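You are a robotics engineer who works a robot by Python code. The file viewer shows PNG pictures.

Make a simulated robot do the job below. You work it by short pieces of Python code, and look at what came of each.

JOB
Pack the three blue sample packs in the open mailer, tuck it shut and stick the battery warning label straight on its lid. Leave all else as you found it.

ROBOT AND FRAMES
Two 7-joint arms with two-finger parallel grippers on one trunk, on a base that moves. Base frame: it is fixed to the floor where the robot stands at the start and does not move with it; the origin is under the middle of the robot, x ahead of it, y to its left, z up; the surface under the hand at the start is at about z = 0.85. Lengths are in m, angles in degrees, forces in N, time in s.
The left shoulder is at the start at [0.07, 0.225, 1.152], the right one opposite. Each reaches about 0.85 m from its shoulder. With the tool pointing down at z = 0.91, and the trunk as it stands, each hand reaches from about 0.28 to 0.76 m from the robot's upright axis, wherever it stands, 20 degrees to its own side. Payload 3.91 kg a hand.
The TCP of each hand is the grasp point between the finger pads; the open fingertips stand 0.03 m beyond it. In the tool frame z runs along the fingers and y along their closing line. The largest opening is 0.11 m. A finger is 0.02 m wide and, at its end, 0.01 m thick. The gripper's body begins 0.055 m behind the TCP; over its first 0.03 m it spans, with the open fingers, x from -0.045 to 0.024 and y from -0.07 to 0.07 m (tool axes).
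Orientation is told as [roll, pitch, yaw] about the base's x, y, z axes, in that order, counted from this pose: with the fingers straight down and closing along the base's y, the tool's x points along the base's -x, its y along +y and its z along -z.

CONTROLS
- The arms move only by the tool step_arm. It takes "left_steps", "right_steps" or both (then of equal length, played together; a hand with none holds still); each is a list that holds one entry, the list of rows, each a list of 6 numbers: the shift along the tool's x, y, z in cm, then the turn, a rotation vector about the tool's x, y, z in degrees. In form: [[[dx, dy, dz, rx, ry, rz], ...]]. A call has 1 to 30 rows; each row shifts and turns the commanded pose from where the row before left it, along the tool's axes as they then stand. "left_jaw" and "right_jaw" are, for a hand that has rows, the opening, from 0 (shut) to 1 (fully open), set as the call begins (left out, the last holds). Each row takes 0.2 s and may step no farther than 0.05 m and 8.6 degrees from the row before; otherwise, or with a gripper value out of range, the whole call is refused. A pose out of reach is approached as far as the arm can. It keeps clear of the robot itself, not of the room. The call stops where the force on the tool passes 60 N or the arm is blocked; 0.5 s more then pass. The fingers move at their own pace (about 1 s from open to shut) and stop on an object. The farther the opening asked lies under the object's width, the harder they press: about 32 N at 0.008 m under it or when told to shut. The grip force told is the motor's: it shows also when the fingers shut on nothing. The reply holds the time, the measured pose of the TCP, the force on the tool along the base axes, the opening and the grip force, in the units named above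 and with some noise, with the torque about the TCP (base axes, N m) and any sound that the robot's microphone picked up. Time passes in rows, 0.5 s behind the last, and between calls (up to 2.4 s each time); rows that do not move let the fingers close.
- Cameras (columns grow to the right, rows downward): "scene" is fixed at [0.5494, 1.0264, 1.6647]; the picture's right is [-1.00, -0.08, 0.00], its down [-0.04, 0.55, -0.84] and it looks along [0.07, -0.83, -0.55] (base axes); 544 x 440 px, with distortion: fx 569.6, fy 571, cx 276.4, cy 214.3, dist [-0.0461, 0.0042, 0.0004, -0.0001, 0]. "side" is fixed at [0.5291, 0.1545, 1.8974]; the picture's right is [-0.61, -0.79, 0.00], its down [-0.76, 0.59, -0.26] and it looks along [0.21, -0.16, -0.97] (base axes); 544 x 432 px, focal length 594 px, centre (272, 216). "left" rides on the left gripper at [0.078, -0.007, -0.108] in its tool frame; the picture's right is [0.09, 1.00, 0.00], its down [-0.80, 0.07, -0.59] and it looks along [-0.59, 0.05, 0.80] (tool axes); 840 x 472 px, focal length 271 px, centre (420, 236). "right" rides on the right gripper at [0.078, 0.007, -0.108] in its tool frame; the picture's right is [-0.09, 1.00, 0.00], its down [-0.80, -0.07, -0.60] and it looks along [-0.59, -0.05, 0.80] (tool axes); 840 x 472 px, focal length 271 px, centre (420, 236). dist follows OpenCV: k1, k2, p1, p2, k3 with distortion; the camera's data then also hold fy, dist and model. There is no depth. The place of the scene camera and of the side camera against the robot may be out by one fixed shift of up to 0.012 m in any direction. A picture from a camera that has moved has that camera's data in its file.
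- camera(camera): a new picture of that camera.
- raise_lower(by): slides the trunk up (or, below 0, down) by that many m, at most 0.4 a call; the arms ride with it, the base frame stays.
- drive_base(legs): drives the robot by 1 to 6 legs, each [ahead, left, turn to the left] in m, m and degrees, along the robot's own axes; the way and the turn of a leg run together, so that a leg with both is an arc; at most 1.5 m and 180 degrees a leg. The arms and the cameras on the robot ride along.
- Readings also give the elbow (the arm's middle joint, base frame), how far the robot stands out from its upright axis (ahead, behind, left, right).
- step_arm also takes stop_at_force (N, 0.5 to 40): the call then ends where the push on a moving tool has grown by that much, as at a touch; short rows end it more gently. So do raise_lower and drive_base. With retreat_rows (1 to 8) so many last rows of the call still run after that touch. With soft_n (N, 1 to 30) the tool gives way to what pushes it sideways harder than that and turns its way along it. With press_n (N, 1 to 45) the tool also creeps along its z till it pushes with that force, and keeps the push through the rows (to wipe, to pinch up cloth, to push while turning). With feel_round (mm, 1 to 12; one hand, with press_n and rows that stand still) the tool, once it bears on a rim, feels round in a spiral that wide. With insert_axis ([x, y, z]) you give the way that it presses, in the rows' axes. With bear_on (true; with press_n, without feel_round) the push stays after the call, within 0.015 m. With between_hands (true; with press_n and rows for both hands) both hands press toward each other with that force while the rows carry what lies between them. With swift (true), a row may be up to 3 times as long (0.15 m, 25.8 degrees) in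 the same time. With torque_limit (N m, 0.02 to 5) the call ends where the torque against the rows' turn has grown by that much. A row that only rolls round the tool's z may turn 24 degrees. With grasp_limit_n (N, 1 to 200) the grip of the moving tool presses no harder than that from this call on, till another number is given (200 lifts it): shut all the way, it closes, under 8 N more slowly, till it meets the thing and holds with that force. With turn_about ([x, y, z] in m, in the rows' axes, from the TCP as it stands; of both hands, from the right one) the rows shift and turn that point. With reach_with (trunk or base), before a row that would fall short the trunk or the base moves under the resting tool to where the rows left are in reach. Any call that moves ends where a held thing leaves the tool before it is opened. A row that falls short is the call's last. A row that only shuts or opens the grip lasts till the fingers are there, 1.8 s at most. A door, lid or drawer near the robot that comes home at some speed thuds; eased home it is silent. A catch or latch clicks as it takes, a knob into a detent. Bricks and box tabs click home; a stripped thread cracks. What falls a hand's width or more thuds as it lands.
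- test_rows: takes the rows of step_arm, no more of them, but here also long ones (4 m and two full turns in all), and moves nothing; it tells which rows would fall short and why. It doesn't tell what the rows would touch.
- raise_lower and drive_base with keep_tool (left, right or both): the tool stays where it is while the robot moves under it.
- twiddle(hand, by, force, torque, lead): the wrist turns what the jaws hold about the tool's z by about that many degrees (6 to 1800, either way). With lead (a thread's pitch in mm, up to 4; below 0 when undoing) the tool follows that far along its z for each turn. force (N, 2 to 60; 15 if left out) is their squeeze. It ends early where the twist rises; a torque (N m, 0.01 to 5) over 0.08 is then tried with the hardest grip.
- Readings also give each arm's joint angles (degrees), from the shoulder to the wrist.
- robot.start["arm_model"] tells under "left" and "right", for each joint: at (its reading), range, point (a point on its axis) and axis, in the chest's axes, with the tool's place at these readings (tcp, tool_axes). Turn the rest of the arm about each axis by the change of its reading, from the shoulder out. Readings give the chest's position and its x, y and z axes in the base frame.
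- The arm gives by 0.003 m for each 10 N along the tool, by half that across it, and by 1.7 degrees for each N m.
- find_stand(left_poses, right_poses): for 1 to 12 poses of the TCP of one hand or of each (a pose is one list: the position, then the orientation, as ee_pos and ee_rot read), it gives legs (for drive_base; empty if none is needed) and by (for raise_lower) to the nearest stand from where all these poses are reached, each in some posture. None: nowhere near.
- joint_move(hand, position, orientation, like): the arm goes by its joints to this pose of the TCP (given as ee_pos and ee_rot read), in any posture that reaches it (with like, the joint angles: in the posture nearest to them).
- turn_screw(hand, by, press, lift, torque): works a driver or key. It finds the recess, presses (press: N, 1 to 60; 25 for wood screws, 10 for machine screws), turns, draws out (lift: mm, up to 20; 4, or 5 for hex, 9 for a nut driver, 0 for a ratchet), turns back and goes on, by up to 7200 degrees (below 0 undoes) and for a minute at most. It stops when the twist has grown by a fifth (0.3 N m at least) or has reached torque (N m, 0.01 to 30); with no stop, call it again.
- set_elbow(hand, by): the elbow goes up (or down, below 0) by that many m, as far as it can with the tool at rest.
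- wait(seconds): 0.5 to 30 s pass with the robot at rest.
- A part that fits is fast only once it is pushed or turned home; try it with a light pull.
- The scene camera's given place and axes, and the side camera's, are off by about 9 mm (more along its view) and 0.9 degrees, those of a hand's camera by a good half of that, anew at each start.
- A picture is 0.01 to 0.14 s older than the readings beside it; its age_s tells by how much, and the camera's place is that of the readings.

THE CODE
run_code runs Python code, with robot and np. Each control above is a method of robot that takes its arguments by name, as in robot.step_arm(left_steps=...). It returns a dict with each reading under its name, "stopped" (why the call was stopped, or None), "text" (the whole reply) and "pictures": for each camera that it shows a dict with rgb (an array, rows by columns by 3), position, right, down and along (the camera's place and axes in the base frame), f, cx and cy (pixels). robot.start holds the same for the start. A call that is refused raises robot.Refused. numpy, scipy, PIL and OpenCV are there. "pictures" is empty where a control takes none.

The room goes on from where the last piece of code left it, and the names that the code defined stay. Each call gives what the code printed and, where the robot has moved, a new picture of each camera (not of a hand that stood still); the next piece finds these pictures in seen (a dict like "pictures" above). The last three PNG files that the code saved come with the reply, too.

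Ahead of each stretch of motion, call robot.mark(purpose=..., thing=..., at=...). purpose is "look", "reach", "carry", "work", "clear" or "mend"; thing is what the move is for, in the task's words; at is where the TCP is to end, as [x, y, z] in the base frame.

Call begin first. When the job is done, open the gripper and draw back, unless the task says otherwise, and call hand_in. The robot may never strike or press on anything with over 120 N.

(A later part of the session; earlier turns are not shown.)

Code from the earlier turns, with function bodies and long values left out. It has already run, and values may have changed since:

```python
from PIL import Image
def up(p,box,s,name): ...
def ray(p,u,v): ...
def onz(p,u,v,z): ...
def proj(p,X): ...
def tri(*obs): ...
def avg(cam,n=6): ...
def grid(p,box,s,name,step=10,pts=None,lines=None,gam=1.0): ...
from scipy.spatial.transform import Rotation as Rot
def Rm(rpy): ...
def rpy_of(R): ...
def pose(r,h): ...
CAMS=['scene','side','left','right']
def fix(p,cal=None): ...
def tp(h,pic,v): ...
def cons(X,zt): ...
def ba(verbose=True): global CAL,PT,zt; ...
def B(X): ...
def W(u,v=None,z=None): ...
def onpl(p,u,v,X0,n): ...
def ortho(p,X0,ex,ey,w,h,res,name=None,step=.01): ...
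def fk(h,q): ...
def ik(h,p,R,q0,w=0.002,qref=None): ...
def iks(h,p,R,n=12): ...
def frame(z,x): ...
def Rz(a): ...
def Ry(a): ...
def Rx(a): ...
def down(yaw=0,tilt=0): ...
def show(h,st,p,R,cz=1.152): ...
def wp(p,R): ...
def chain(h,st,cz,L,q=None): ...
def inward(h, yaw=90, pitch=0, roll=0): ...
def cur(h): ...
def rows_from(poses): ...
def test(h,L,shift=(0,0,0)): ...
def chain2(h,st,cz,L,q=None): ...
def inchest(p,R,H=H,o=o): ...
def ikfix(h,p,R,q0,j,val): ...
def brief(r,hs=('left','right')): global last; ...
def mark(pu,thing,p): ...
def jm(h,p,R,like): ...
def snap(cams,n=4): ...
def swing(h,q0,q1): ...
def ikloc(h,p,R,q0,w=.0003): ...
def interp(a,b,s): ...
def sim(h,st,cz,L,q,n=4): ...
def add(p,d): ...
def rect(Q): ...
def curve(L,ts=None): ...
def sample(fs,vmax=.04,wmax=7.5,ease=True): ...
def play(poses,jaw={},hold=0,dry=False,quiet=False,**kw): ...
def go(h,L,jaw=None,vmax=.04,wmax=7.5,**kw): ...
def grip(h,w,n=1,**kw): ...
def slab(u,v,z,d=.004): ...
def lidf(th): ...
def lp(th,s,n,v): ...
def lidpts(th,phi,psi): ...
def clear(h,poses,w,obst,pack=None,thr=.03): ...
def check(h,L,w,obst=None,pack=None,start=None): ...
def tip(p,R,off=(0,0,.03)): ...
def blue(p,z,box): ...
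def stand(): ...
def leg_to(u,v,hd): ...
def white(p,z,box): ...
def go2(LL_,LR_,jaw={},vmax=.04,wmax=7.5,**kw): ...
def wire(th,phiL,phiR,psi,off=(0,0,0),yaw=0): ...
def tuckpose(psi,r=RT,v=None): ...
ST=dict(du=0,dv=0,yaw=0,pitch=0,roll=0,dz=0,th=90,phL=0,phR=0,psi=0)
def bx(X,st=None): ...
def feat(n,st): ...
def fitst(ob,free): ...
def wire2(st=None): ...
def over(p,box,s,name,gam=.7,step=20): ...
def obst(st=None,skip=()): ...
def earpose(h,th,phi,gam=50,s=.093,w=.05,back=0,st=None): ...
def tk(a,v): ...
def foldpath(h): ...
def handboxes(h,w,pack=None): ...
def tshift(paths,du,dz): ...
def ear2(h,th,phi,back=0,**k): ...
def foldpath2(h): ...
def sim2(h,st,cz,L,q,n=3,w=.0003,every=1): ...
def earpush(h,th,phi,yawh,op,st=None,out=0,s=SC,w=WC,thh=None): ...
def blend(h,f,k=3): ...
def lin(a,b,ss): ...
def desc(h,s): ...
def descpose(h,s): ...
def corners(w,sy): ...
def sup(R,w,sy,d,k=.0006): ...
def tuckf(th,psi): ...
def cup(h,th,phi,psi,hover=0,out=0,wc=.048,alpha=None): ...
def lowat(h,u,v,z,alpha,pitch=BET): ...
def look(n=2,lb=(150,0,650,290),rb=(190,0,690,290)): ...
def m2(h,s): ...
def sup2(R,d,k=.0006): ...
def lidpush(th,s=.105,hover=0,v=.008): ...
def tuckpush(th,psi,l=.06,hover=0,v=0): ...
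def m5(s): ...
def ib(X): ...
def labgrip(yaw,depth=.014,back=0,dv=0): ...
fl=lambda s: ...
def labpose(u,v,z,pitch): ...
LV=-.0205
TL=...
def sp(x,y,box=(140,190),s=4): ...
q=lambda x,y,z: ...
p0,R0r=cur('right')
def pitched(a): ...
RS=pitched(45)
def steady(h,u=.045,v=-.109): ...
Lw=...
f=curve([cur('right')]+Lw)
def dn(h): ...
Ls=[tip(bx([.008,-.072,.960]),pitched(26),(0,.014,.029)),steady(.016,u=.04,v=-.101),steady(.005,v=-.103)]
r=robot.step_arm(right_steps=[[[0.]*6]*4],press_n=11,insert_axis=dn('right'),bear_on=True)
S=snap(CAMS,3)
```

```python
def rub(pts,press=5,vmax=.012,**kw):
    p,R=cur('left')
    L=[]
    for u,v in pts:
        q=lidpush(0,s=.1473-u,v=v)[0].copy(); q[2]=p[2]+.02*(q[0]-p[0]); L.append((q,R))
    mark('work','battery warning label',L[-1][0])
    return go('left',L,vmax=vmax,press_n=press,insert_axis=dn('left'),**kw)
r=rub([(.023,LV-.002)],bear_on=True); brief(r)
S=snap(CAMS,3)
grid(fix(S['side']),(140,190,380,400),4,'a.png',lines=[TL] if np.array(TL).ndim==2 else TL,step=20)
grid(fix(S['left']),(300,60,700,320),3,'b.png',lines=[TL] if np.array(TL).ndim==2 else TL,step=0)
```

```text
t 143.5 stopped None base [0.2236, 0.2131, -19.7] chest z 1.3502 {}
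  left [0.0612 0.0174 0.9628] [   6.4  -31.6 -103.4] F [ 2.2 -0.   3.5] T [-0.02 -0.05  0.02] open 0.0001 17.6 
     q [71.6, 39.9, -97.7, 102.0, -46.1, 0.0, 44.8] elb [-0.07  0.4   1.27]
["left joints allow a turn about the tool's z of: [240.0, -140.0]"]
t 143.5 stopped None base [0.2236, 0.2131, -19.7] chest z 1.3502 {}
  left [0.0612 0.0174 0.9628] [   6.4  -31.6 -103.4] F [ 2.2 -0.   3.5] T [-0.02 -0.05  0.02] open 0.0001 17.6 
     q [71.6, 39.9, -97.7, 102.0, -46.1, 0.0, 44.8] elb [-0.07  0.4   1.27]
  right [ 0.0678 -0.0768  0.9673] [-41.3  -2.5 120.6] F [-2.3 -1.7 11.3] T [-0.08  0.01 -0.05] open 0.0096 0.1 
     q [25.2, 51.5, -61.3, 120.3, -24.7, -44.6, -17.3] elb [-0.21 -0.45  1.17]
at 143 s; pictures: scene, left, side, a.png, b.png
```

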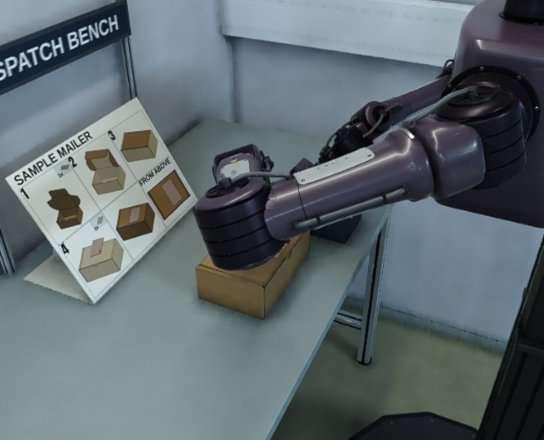

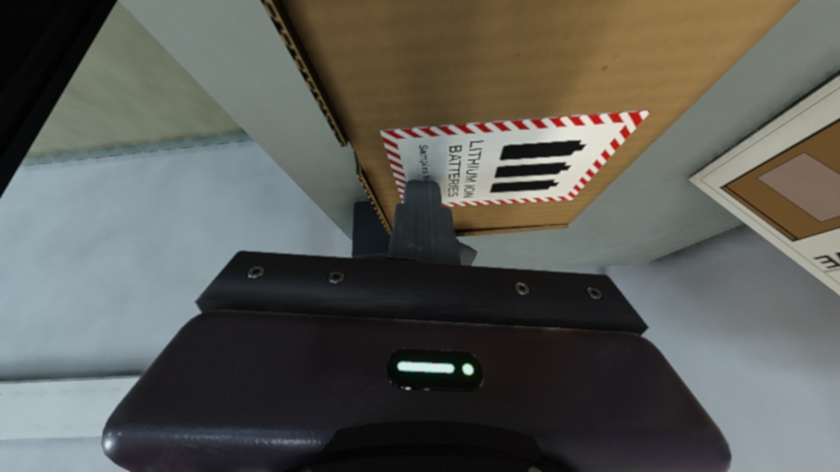

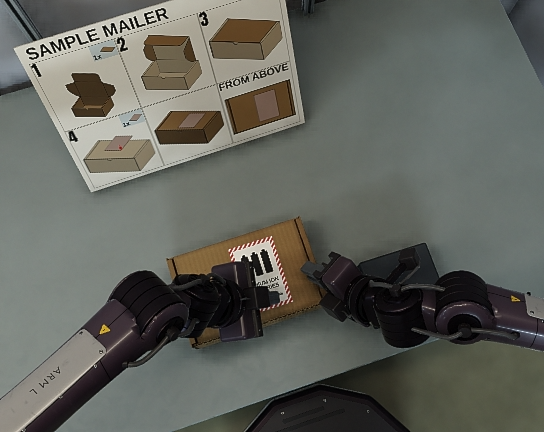

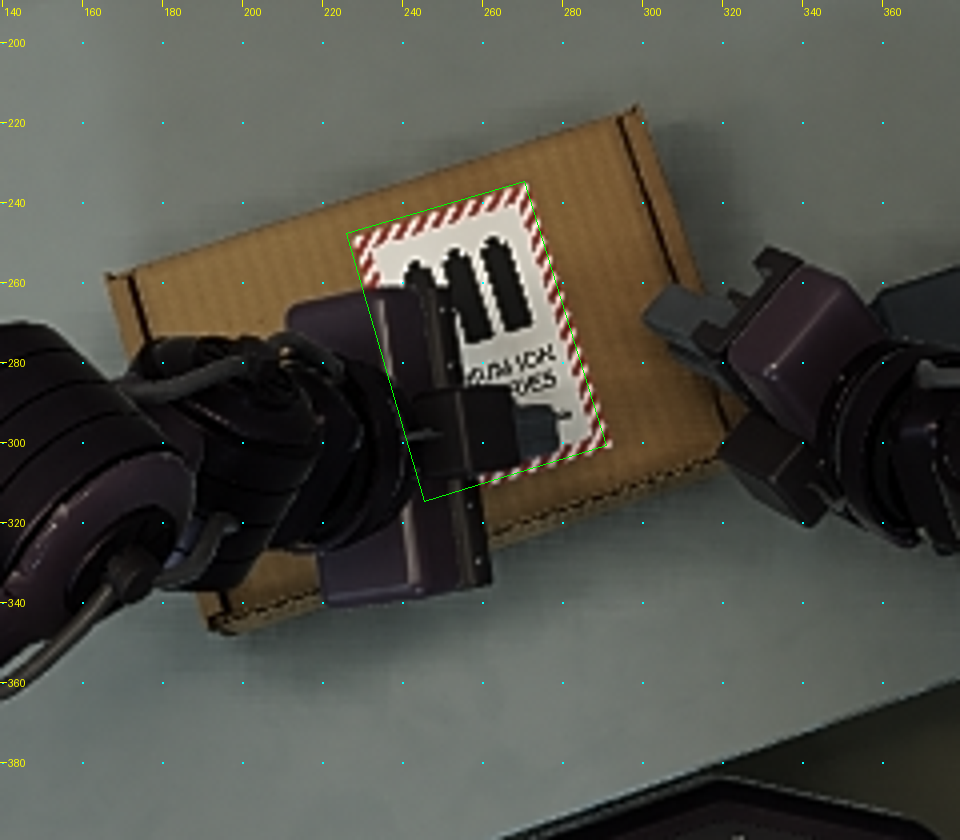

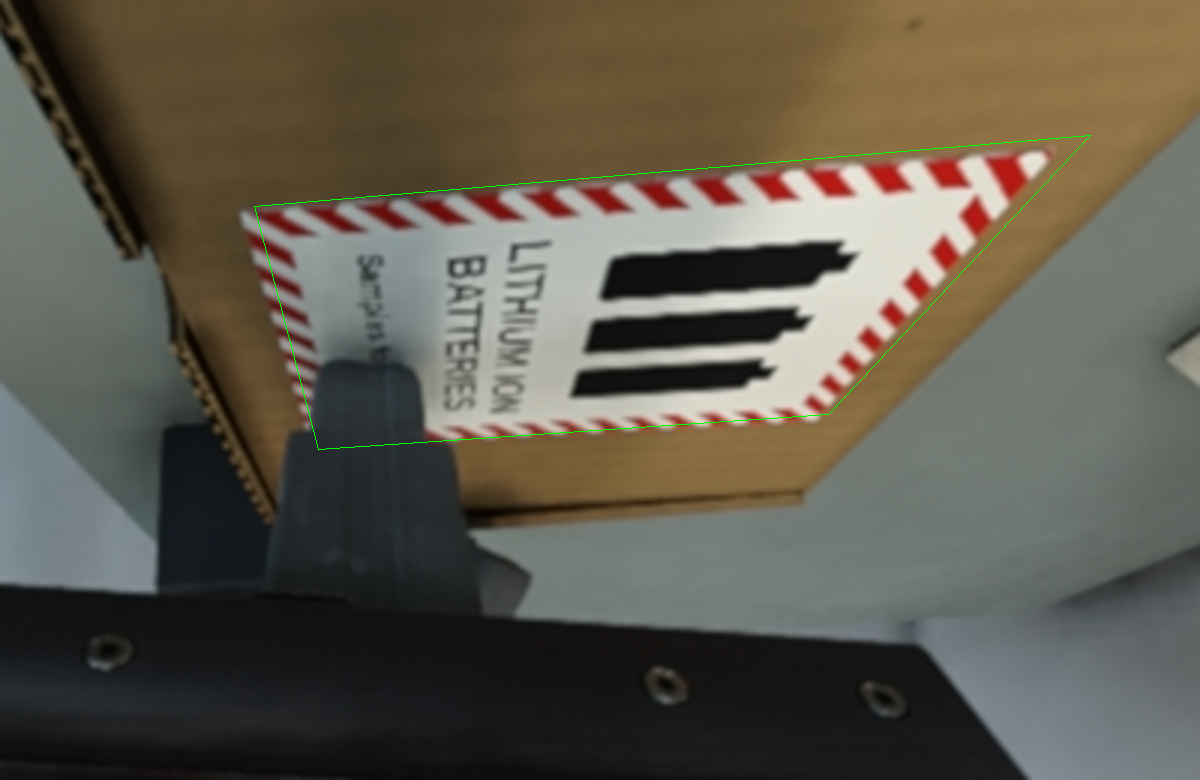

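```python
def rub(pts,press=5,vmax=.012,**kw):
    p,R=cur('left')
    L=[]
    for u,v in pts:
        q=lidpush(0,s=.1473-u,v=v)[0].copy(); q[2]=p[2]+.035*(q[0]-p[0]); L.append((q,R))
    mark('work','battery warning label',L[-1][0])
    return go('left',L,vmax=vmax,press_n=press,insert_axis=dn('left'),**kw)
r=rub([(.020,LV-.029),(.121,LV-.029),(.121,LV+.026),(.018,LV+.026)],press=5,vmax=.0115); brief(r)
S=snap(CAMS,3)
grid(fix(S['side']),(140,190,380,400),4,'a.png',lines=[TL] if np.array(TL).ndim==2 else TL,step=20)
grid(fix(S['left']),(300,60,700,320),3,'b.png',step=0)
```

```text
t 149.5 stopped None base [0.2236, 0.2131, -19.7] chest z 1.3518 {}
  left [0.0558 0.0459 0.9629] [   6.5  -31.6 -103.4] F [2.9 1.  6.5] T [-0.02 -0.06  0.01] open 0.0001 16.7 
     q [68.8, 45.0, -94.5, 104.0, -47.9, 0.2, 41.2] elb [-0.08  0.42  1.27]
["left joints allow a turn about the tool's z of: [230.0, -140.0]"]
t 149.5 stopped None base [0.2236, 0.2131, -19.7] chest z 1.3518 {}
  left [0.0558 0.0459 0.9629] [   6.5  -31.6 -103.4] F [2.9 1.  6.5] T [-0.02 -0.06  0.01] open 0.0001 16.7 
     q [68.8, 45.0, -94.5, 104.0, -47.9, 0.2, 41.2] elb [-0.08  0.42  1.27]
  right [ 0.0677 -0.0741  0.9632] [-41.3  -2.8 120.8] F [-3.6  0.2 12.3] T [0.02 0.02 0.02] open 0.0096 0.2 
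     q [25.0, 51.4, -61.7, 119.7, -23.7, -44.0, -18.1] elb [-0.21 -0.45  1.17]
at 149 s; pictures: scene, right, left, side, a.png, b.png
```

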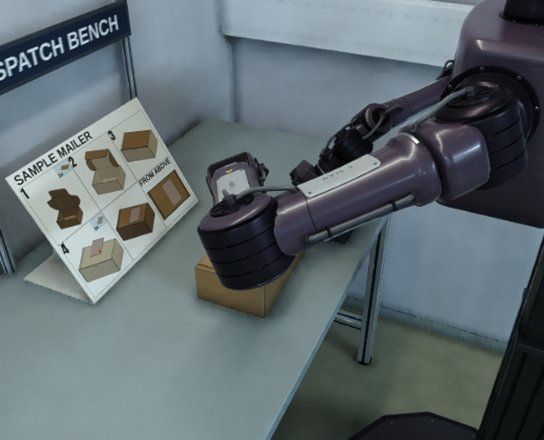

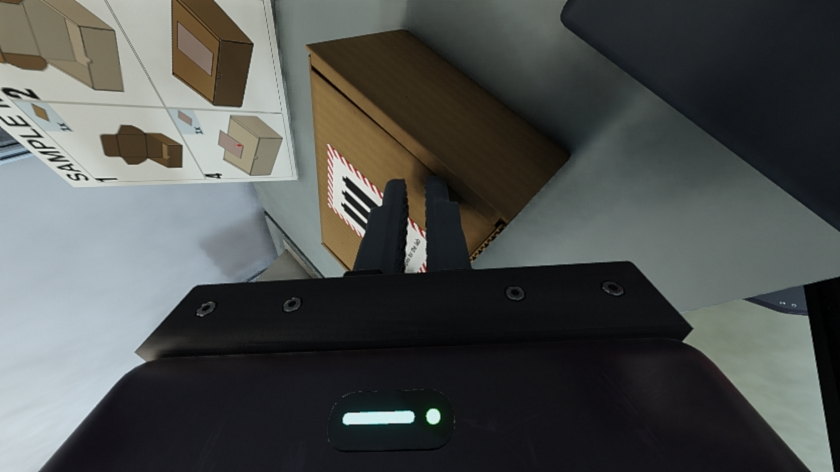

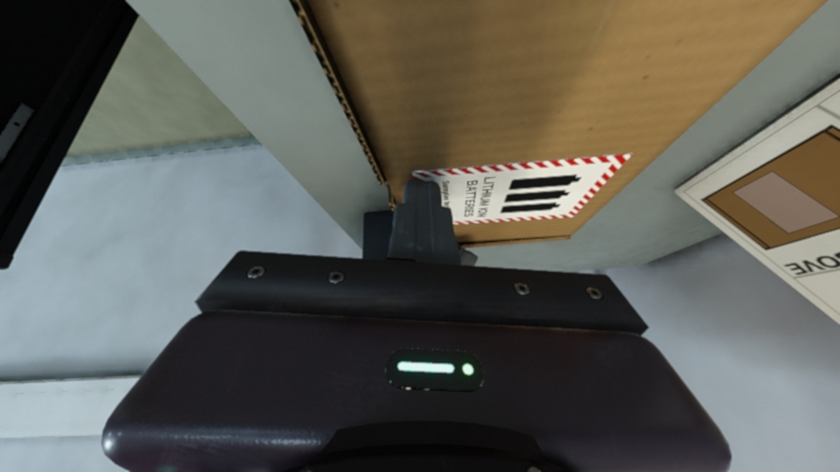

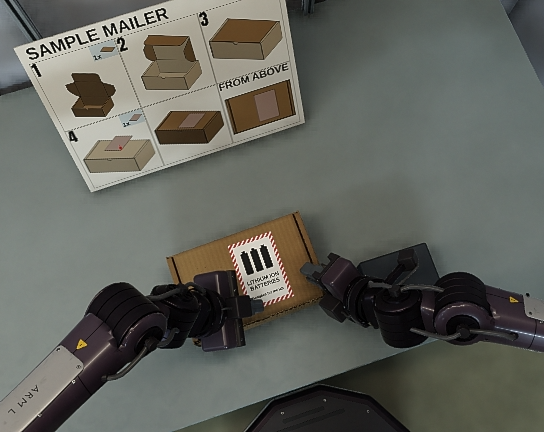

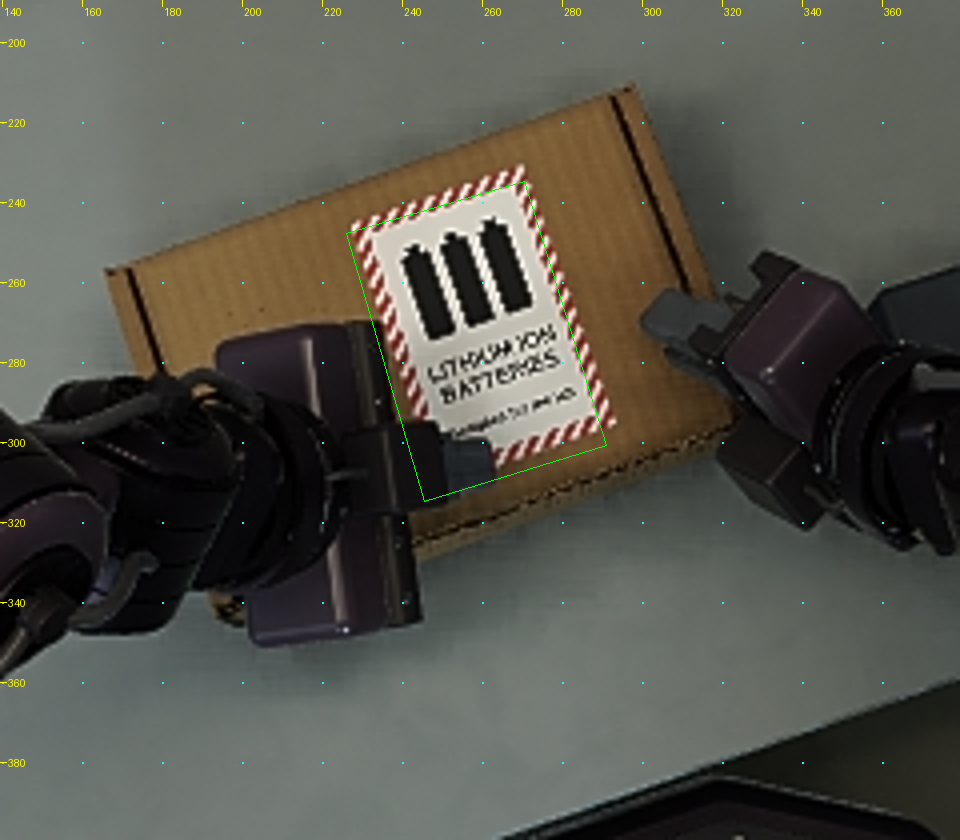

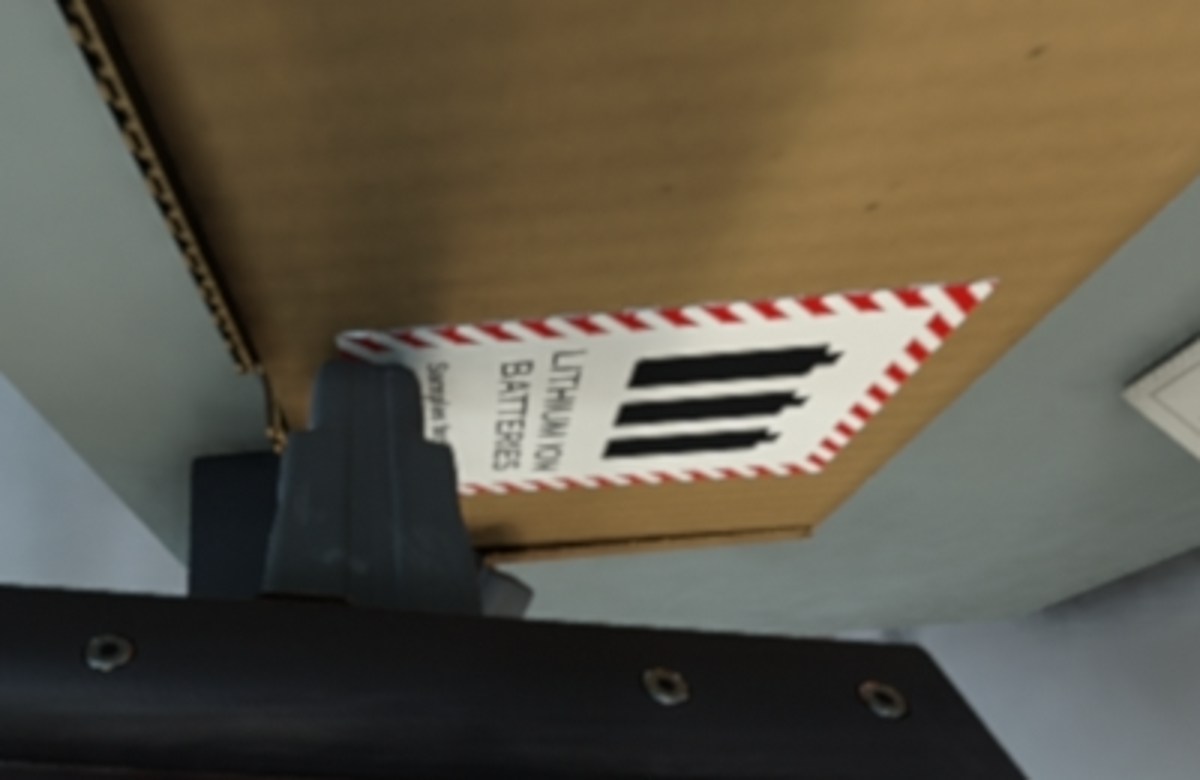

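```python
ps=fix(S['side'])
a=B(onz(ps,*sp(106,268),.935)); b=B(onz(ps,*sp(633,82),.935))
a0=B(onz(ps,166.3,255.3,.935)); b0=B(onz(ps,300.7,215.3,.935))
print(a,b,a0,b0)
def cy(a,b):
    e=(a-b)/np.linalg.norm(a-b); n=np.array([e[1],-e[0],0]); return (a+b)/2-.075*n, np.degrees(np.arctan2(n[1],n[0]))
print(cy(a,b),cy(a0,b0),bx([.0733,0,.935]))
p_=dict(robot.start['pictures']['side']); 
grid(p_,(140,150,420,400),3.5,'a.png',step=20)
grid(S['side'],(140,150,420,400),3.5,'b.png',step=20)
Image.fromarray(np.hstack([robot.start['pictures']['scene']['rgb'][140:340,150:400],S['scene']['rgb'][140:340,150:400]])).resize((1500,600),Image.BICUBIC).save('c.png')
```

```text
[0.1815 0.1488 0.935 ] [ 0.1881 -0.0841  0.935 ] [0.1833 0.1477 0.935 ] [ 0.1777 -0.0858  0.935 ]
(array([0.1098, 0.0302, 0.935 ]), np.float64(1.626591876401866)) (array([0.1055, 0.0328, 0.935 ]), np.float64(-1.3570901846523868)) [0.1051 0.033  0.935 ]
at 149 s; pictures: a.png, b.png, c.png
```

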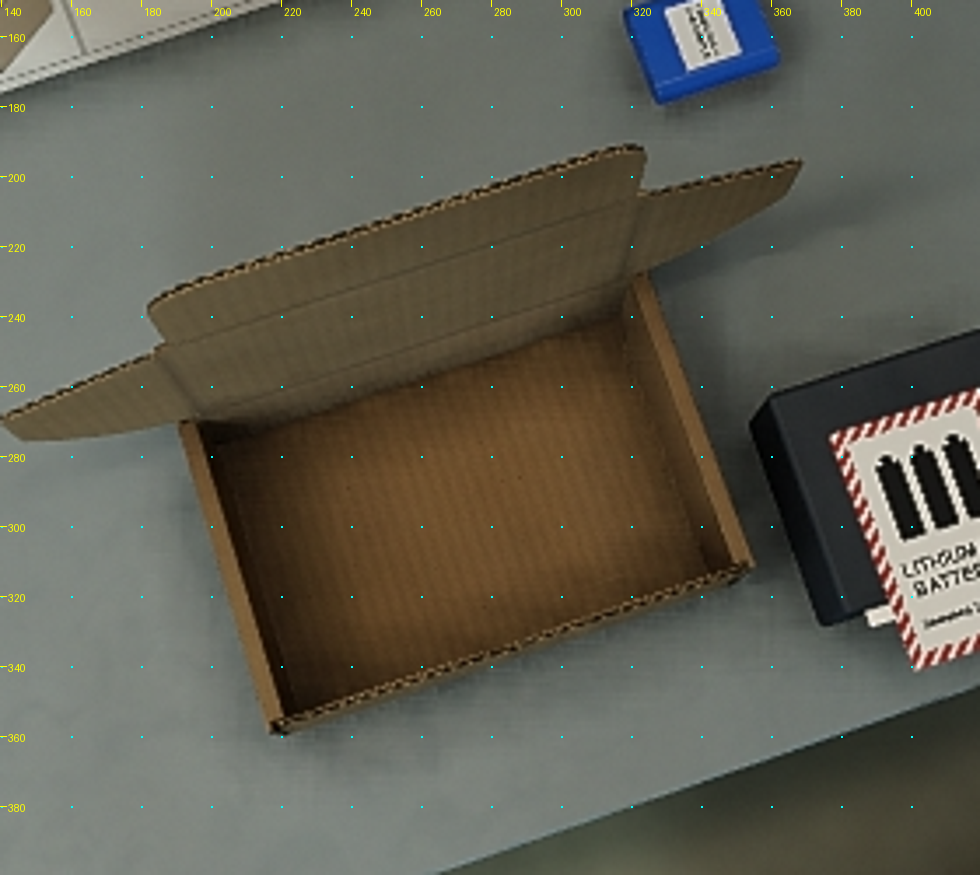

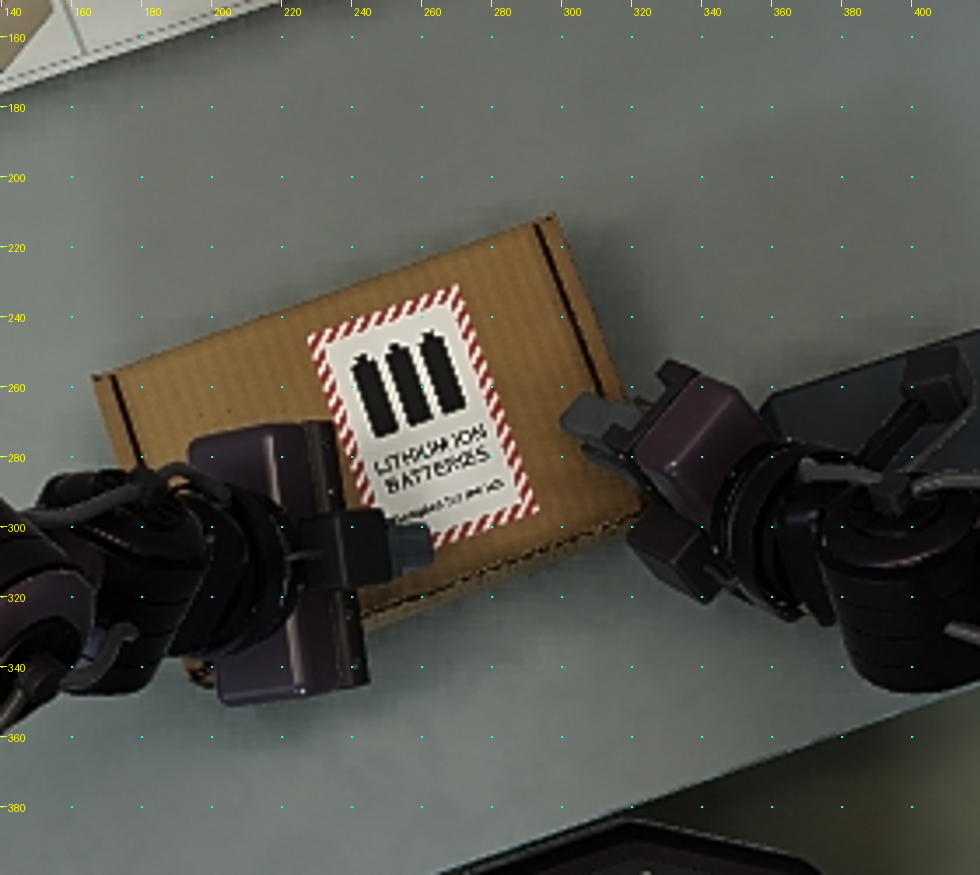

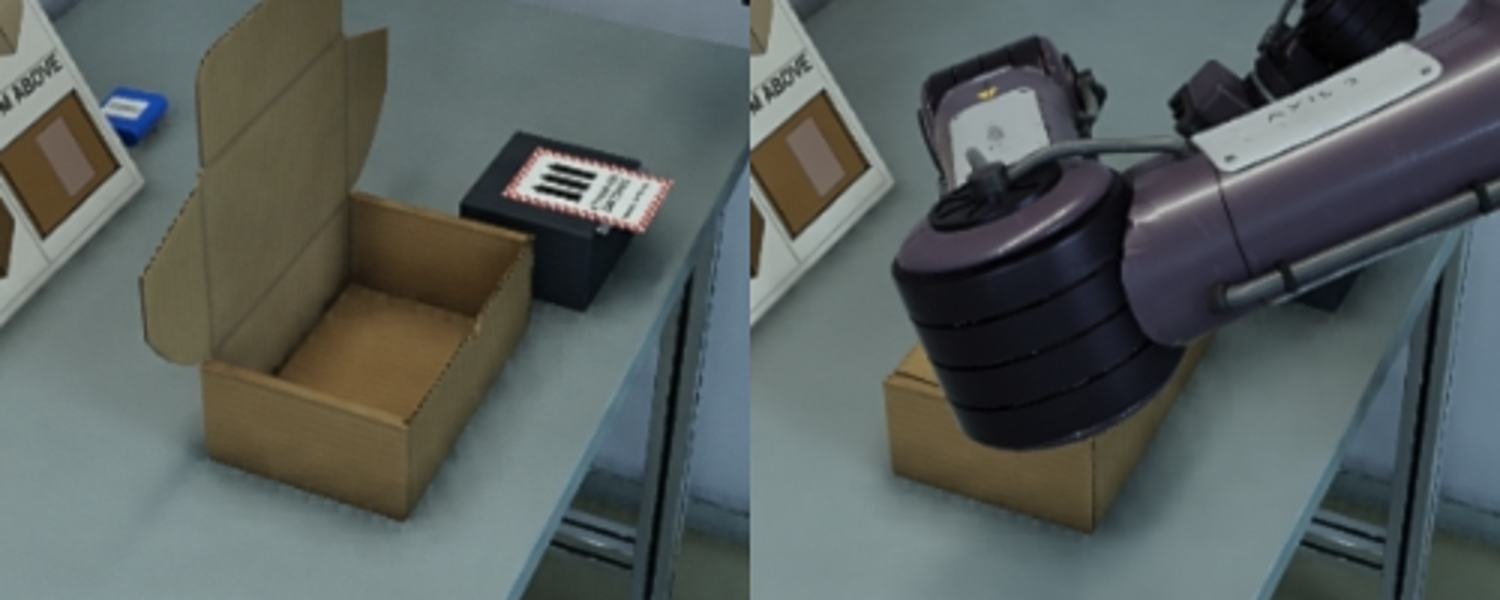

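```python
ST['du'],ST['dv'],ST['yaw']=.0361,.0304,1.53
d=np.array([-.018,-.022,0])
(pl_,Rl_),(pr_,Rr_)=cur('left'),cur('right')
print(clear('right',[(pr_+d,Rr_)],.01,{'disp':obst()['disp']},thr=.1))
mark('mend','mailer',pr_+d)
r=go2([(pl_+d,Rl_)],[(pr_+d,Rr_)],vmax=.007,press_n=8,insert_axis=[.31,.31,.9])
S=snap(CAMS,3)
grid(fix(S['side']),(140,190,380,400),4,'a.png',step=20)
```

```text
{'disp': (0.0448, 'body', 0)}
t 151.2 stopped None base [0.2236, 0.2131, -19.7] chest z 1.3508 {}
  left [0.0405 0.0257 0.962 ] [   6.5  -31.7 -103.3] F [1.9 2.9 9.4] T [ 0.03 -0.08 -0.03] open 0.0001 16.8 
     q [67.7, 43.3, -94.3, 106.5, -47.6, -3.3, 43.9] elb [-0.08  0.41  1.26]
  right [ 0.0526 -0.0939  0.9638] [-41.9  -2.8 120.7] F [ 2.6  5.4 10.4] T [ 0.2 -0.2  0. ] open 0.0084 0.0 
     q [22.3, 56.9, -62.1, 123.0, -19.0, -41.7, -20.1] elb [-0.23 -0.47  1.19]
["left joints allow a turn about the tool's z of: [240.0, -140.0]", "right joints allow a turn about the tool's z of: [260.0, -170.0]"]
at 151 s; pictures: scene, right, left, side, a.png
```

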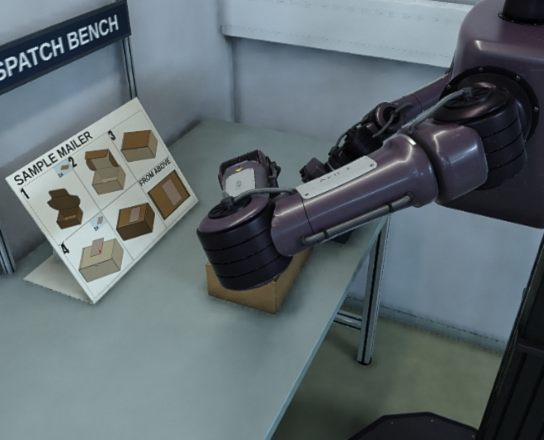

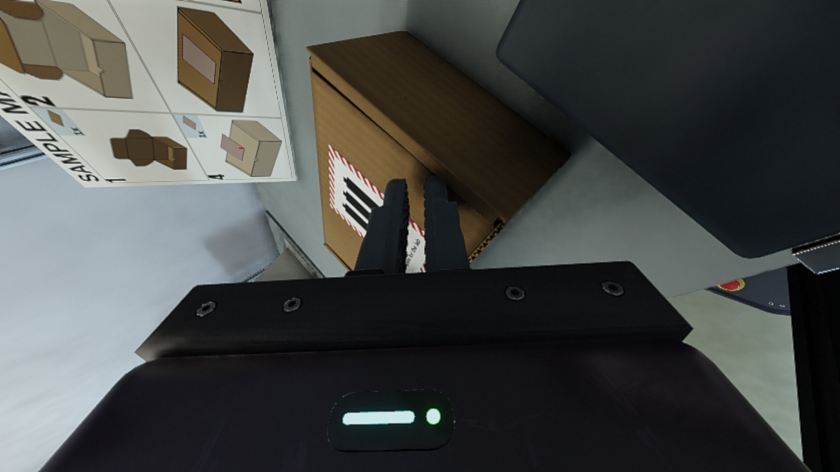

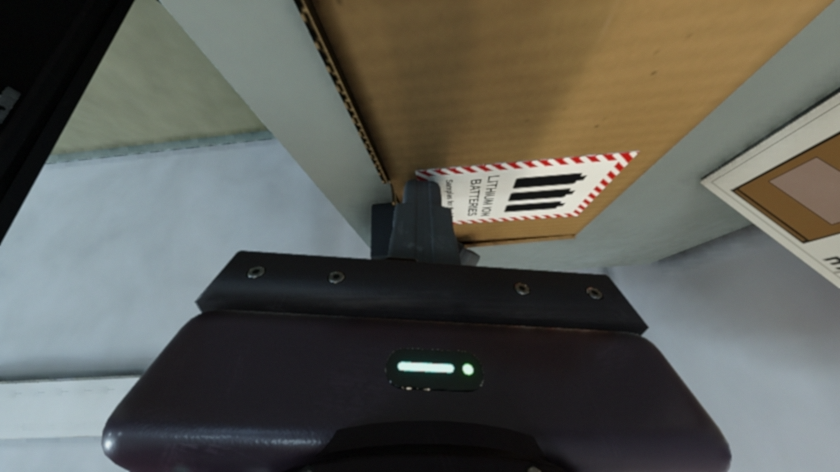

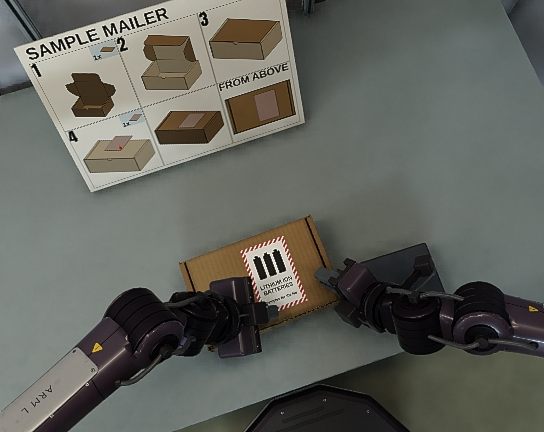

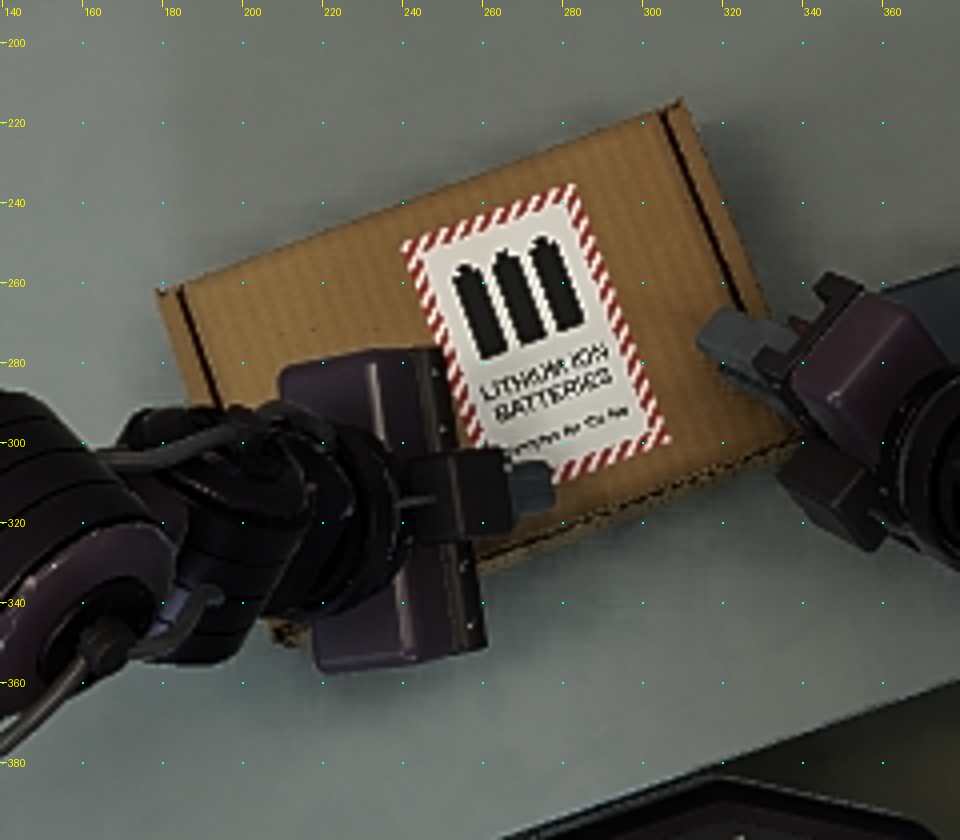

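```python
ps=fix(S['side'])
a=B(onz(ps,*sp(156,290),.935)); b=B(onz(ps,*sp(682,97),.935)); c,y=cy(a,b); print(c,y)
ST['du'],ST['dv'],ST['yaw']=float(c[0]-.0737),float(c[1]+.0002),float(y-.1); print(ST)
(pl_,Rl_),(pr_,Rr_)=cur('left'),cur('right')
LLa=[(pl_+[0,.002,.035],Rl_)]; LRa=[(pr_+[0,0,.035],Rr_)]
LLb=[(pl_+[-.005,.05,.09],Rl_),(np.array([.01,.17,1.09]),Rl_)]
LRb=[(pr_+[-.005,-.03,.09],Rr_),(np.array([.04,-.20,1.09]),Rr_)]
check('left',LLa+LLb,.0,obst(skip=('label',))); check('right',LRa+LRb,.01,obst(skip=('label',)))
check('left',LLb,.11,obst(skip=('label',)),start=LLa[0]); check('right',LRb,.05,obst(skip=('label',)),start=LRa[0])
```

```text
[0.0957 0.0121 0.935 ] 2.281696555665972
{'du': 0.02203888734455435, 'dv': 0.012296344804150056, 'yaw': 2.181696555665972, 'pitch': 0, 'roll': 0, 'dz': 0, 'th': 0, 'phL': 90, 'phR': 90, 'psi': 90}
{'wallF': (0.0066, 'tip-', 0), 'lid': (-0.0032, 'tip-', 0), 'tuck': (0.0057, 'tip-', 0)}
8 rows: every row is in reach
{'wallF': (0.0172, 'fin+', 0), 'wallR': (-0.0008, 'tip+', 0), 'lid': (-0.0028, 'tip+', 0), 'tuck': (0.0166, 'fin+', 0), 'earR': (-0.0027, 'tip+', 0)}
7 rows: every row is in reach
{}
{'wallF': (0.0231, 'tip+', 0), 'wallR': (0.0176, 'tip+', 0), 'lid': (0.0178, 'tip+', 0), 'tuck': (0.0224, 'tip+', 0), 'earR': (0.0178, 'tip+', 0)}
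at 151 s; pictures: scene, side
```

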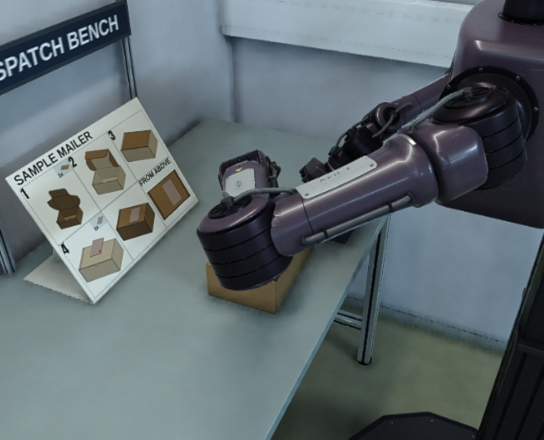

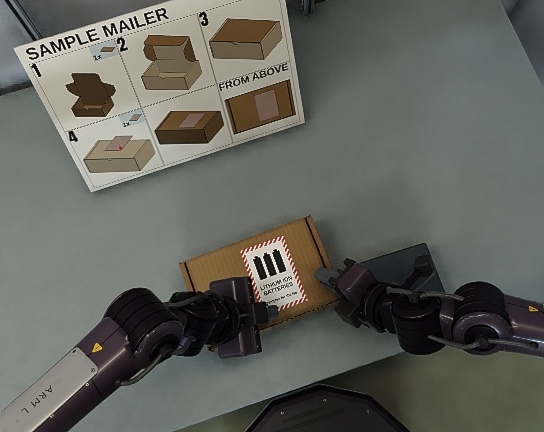

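```python
mark('clear','mailer',LRb[-1][0])
r=go2(LLa,LRa,vmax=.03)
S1=snap(['left','right'],3)
r=go2(LLb,LRb,{'left':.11,'right':.11},vmax=.035)
S=snap(CAMS,5)
grid(fix(S['side']),(160,195,360,365),5,'a.png',step=20)
grid(S['scene'],(185,190,345,325),6,'b.png',step=0)
Image.fromarray(np.vstack([S1['left']['rgb'][0:280,200:700],S1['right']['rgb'][0:280,200:700]])).resize((1000,1120),Image.BICUBIC).save('c.png')
```

```text
t 152.4 stopped None base [0.2235, 0.213, -19.7] chest z 1.3508 {}
  left [0.039  0.0256 0.9965] [   6.1  -31.6 -103.2] F [-0.2 -0.3 -0.4] T [-0.01 -0.   -0.04] open 0.0001 17.0 
     q [70.4, 44.6, -91.8, 110.1, -51.6, -2.2, 47.7] elb [-0.08  0.42  1.27]
  right [ 0.0523 -0.097   0.9928] [-41.1  -2.5 120.6] F [ 1.1 -0.   0.1] T [-0.02 -0.02  0.01] open 0.0101 0.1 
     q [24.8, 58.0, -58.4, 127.1, -29.3, -43.9, -11.5] elb [-0.22 -0.47  1.2 ]
["left joints allow a turn about the tool's z of: [240.0, -130.0]", "right joints allow a turn about the tool's z of: [250.0, -170.0]"]
t 154.3 stopped None base [0.2236, 0.2131, -19.7] chest z 1.3501 {}
  left [0.0088 0.1705 1.0873] [   6.6  -31.6 -103.3] F [-0.8 -0.6  0.1] T [0.01 0.03 0.01] open 0.11 0.1 
     q [77.1, 75.4, -83.0, 126.0, -62.4, 14.8, 41.2] elb [-0.2   0.51  1.33]
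  right [ 0.04   -0.2     1.0909] [-41.6  -2.7 120.6] F [ 1.  -0.5 -0.5] T [-0.02  0.02  0.  ] open 0.1098 0.0 
     q [27.3, 89.0, -44.2, 140.5, -36.5, -20.7, 6.7] elb [-0.28 -0.53  1.34]
["left joints allow a turn about the tool's z of: [210.0, -130.0]", "right joints allow a turn about the tool's z of: [160.0, -170.0]"]
at 154 s; pictures: scene, right, left, side, a.png, b.png, c.png
```

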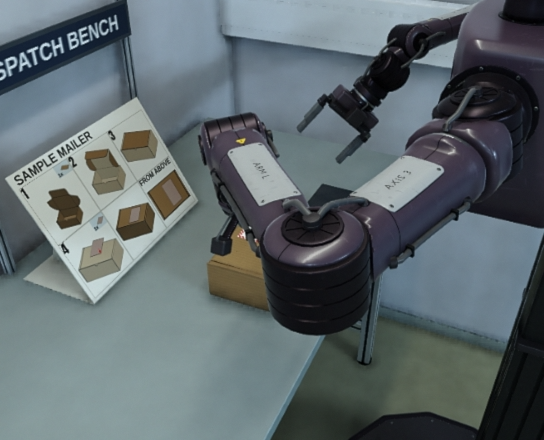

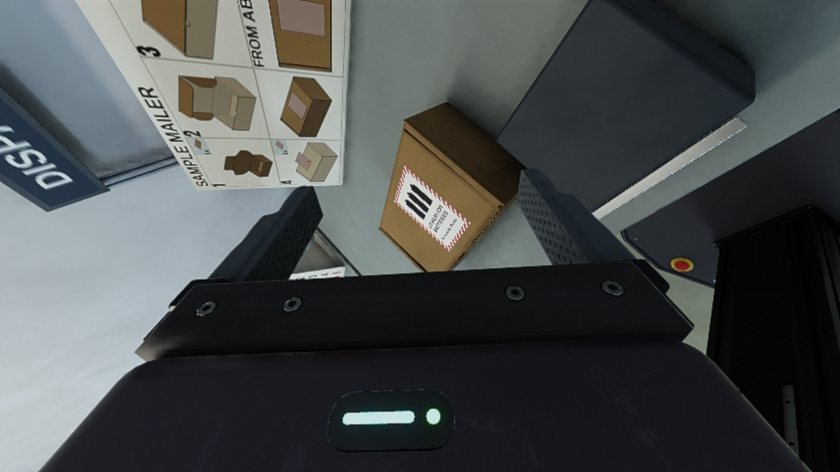

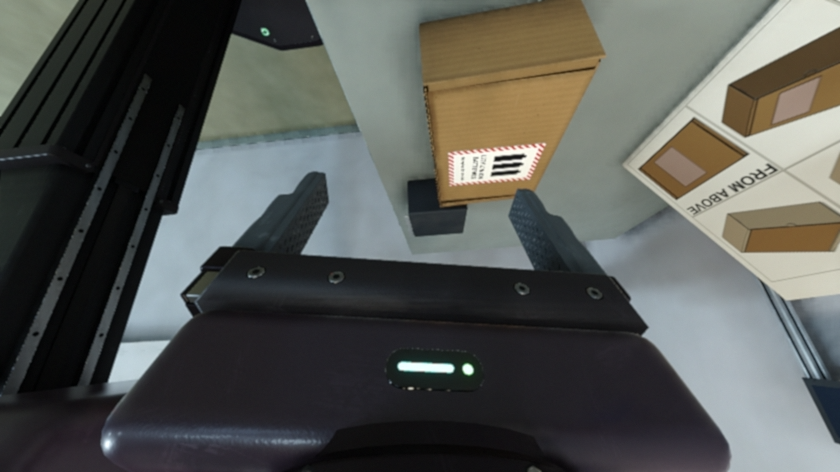

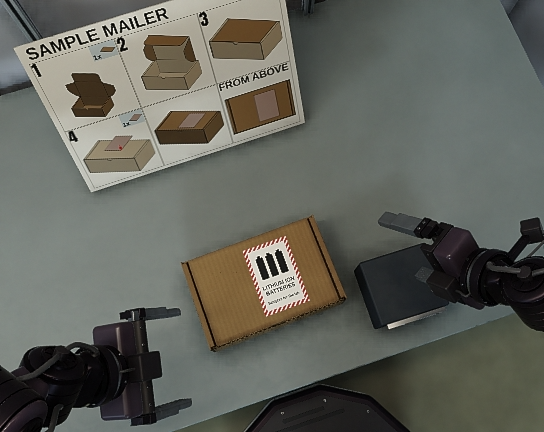

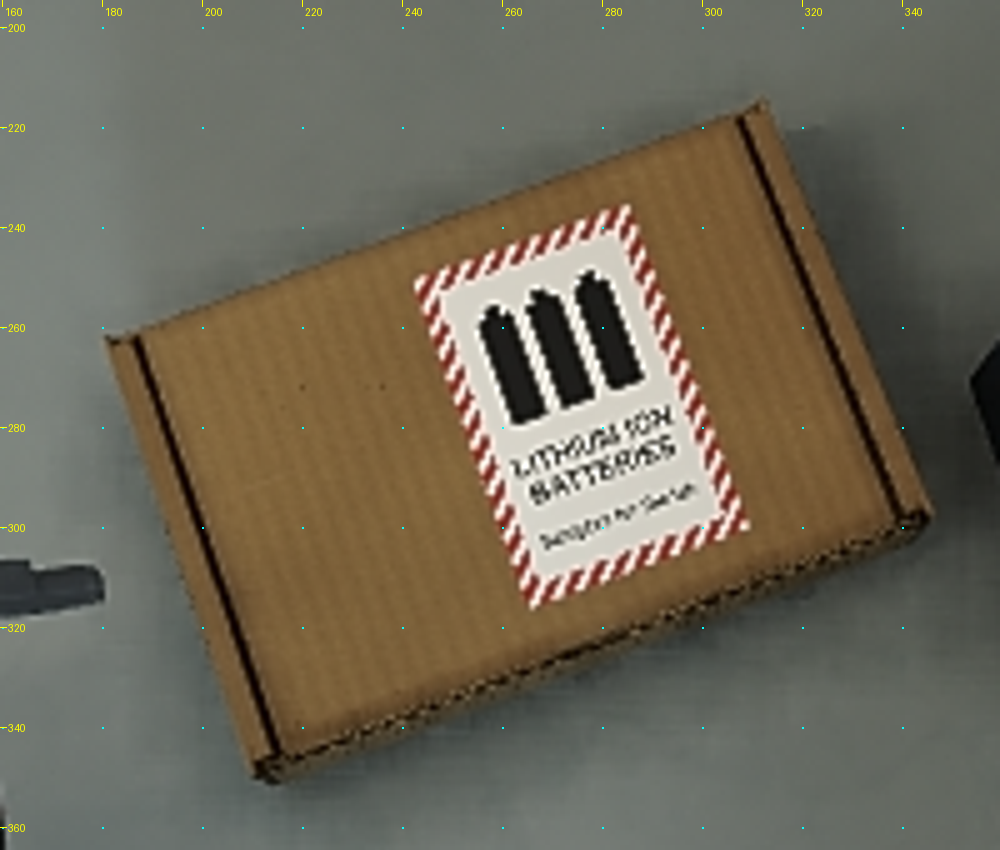

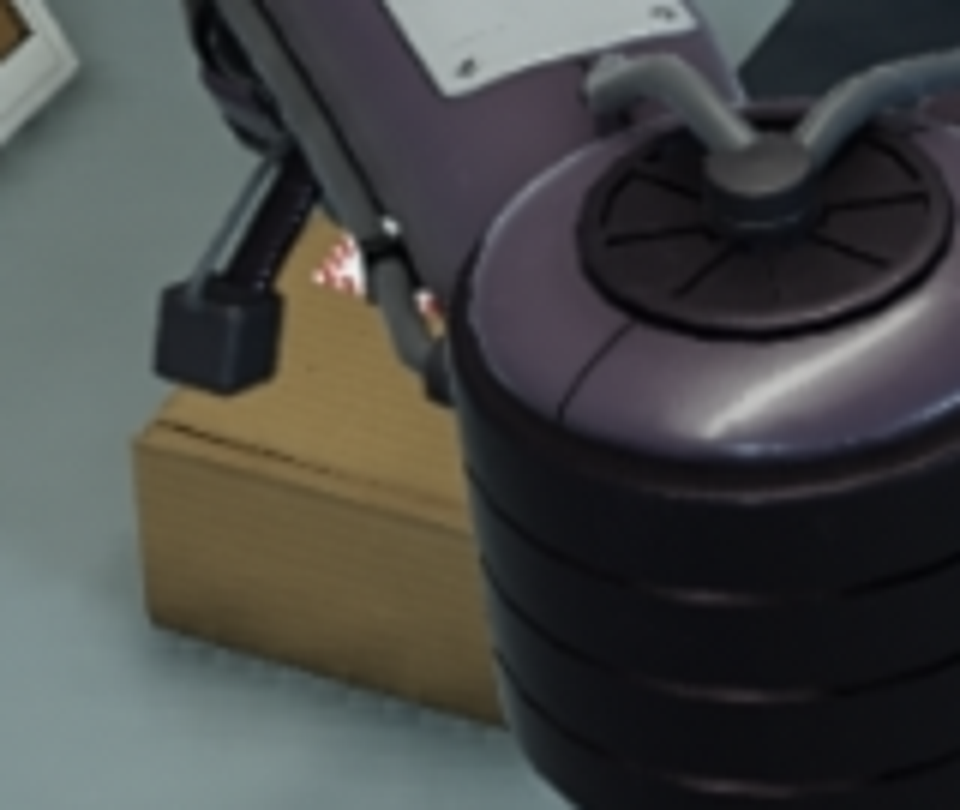

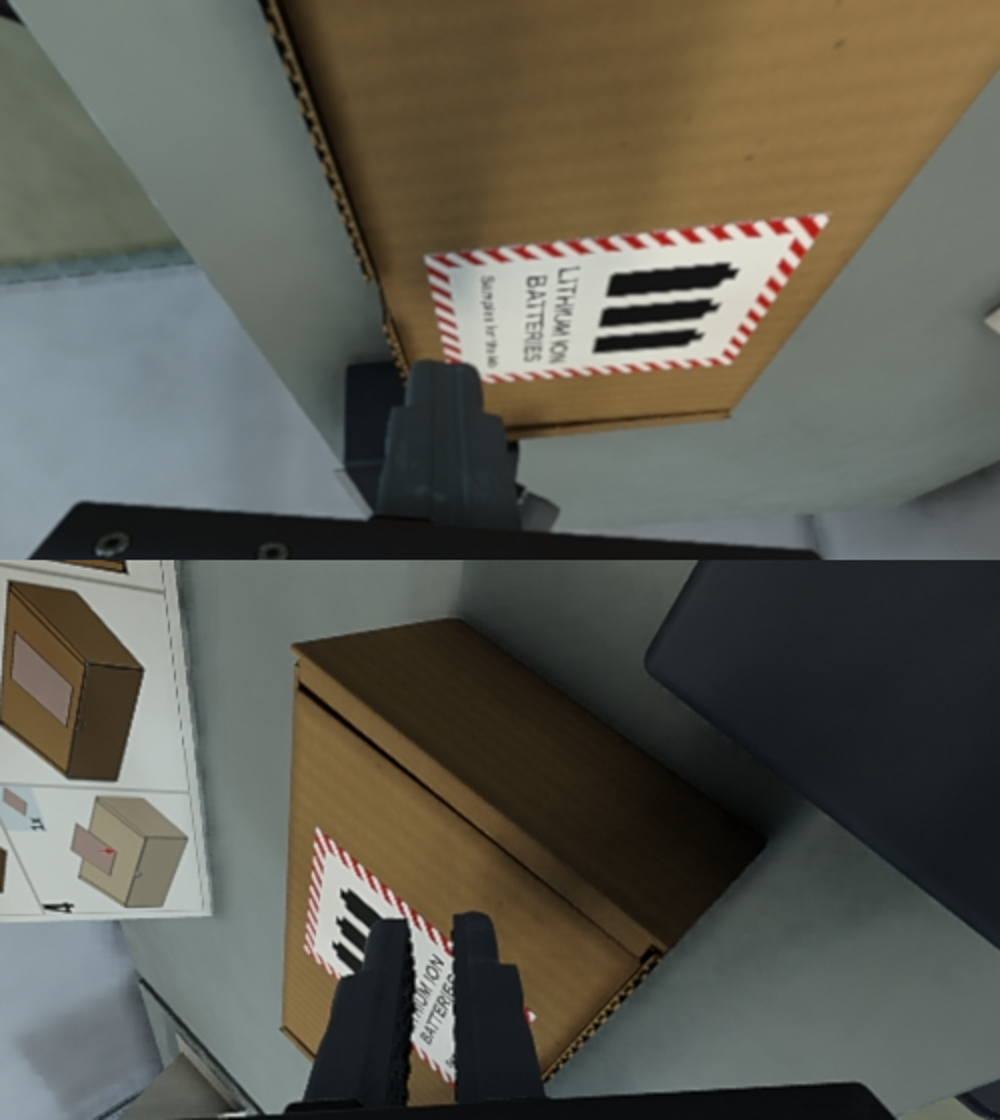

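```python
ps=fix(S['side'])
P=lambda x,y,z=.935: B(onz(ps,*sp(x,y,(160,195),5),z))
bl,br,fr_,fl_=P(104,337),P(765,99),P(935,520),P(256,787)
l1,l2,l3,l4=P(412,279),P(629,204),P(751,528,.933),P(530,609,.933)
ang=lambda a,b: np.degrees(np.arctan2(*(a-b)[[1,0]]))
print('box',ang(bl,fl_),ang(br,fr_),ang(bl,br)-90,ang(fl_,fr_)-90,'centre',(bl+br+fr_+fl_)/4-[.0733,0,0])
print('label',ang(l1,l4),ang(l2,l3),ang(l1,l2)-90,ang(l4,l3)-90,'off centre',(l1+l2+l3+l4-bl-br-fr_-fl_)/4)
Image.fromarray(np.hstack([robot.start['pictures']['side']['rgb'],S['side']['rgb']])).resize((1632,648),Image.BICUBIC).save('a.png')
grid(S['left'],(390,0,640,240),4,'b.png',step=0)
grid(S['right'],(360,85,540,285),5,'c.png',step=0,gam=.8)
```

```text
box 2.073799915175426 1.919947012009769 1.9160581935532264 2.764979834351905 centre [0.0194 0.0091 0.935 ]
label 1.588431010979404 1.4916035150743636 1.073370290298726 1.5511850526420972 off centre [ 0.0022 -0.0225 -0.001 ]
at 154 s; pictures: a.png, b.png, c.png
```

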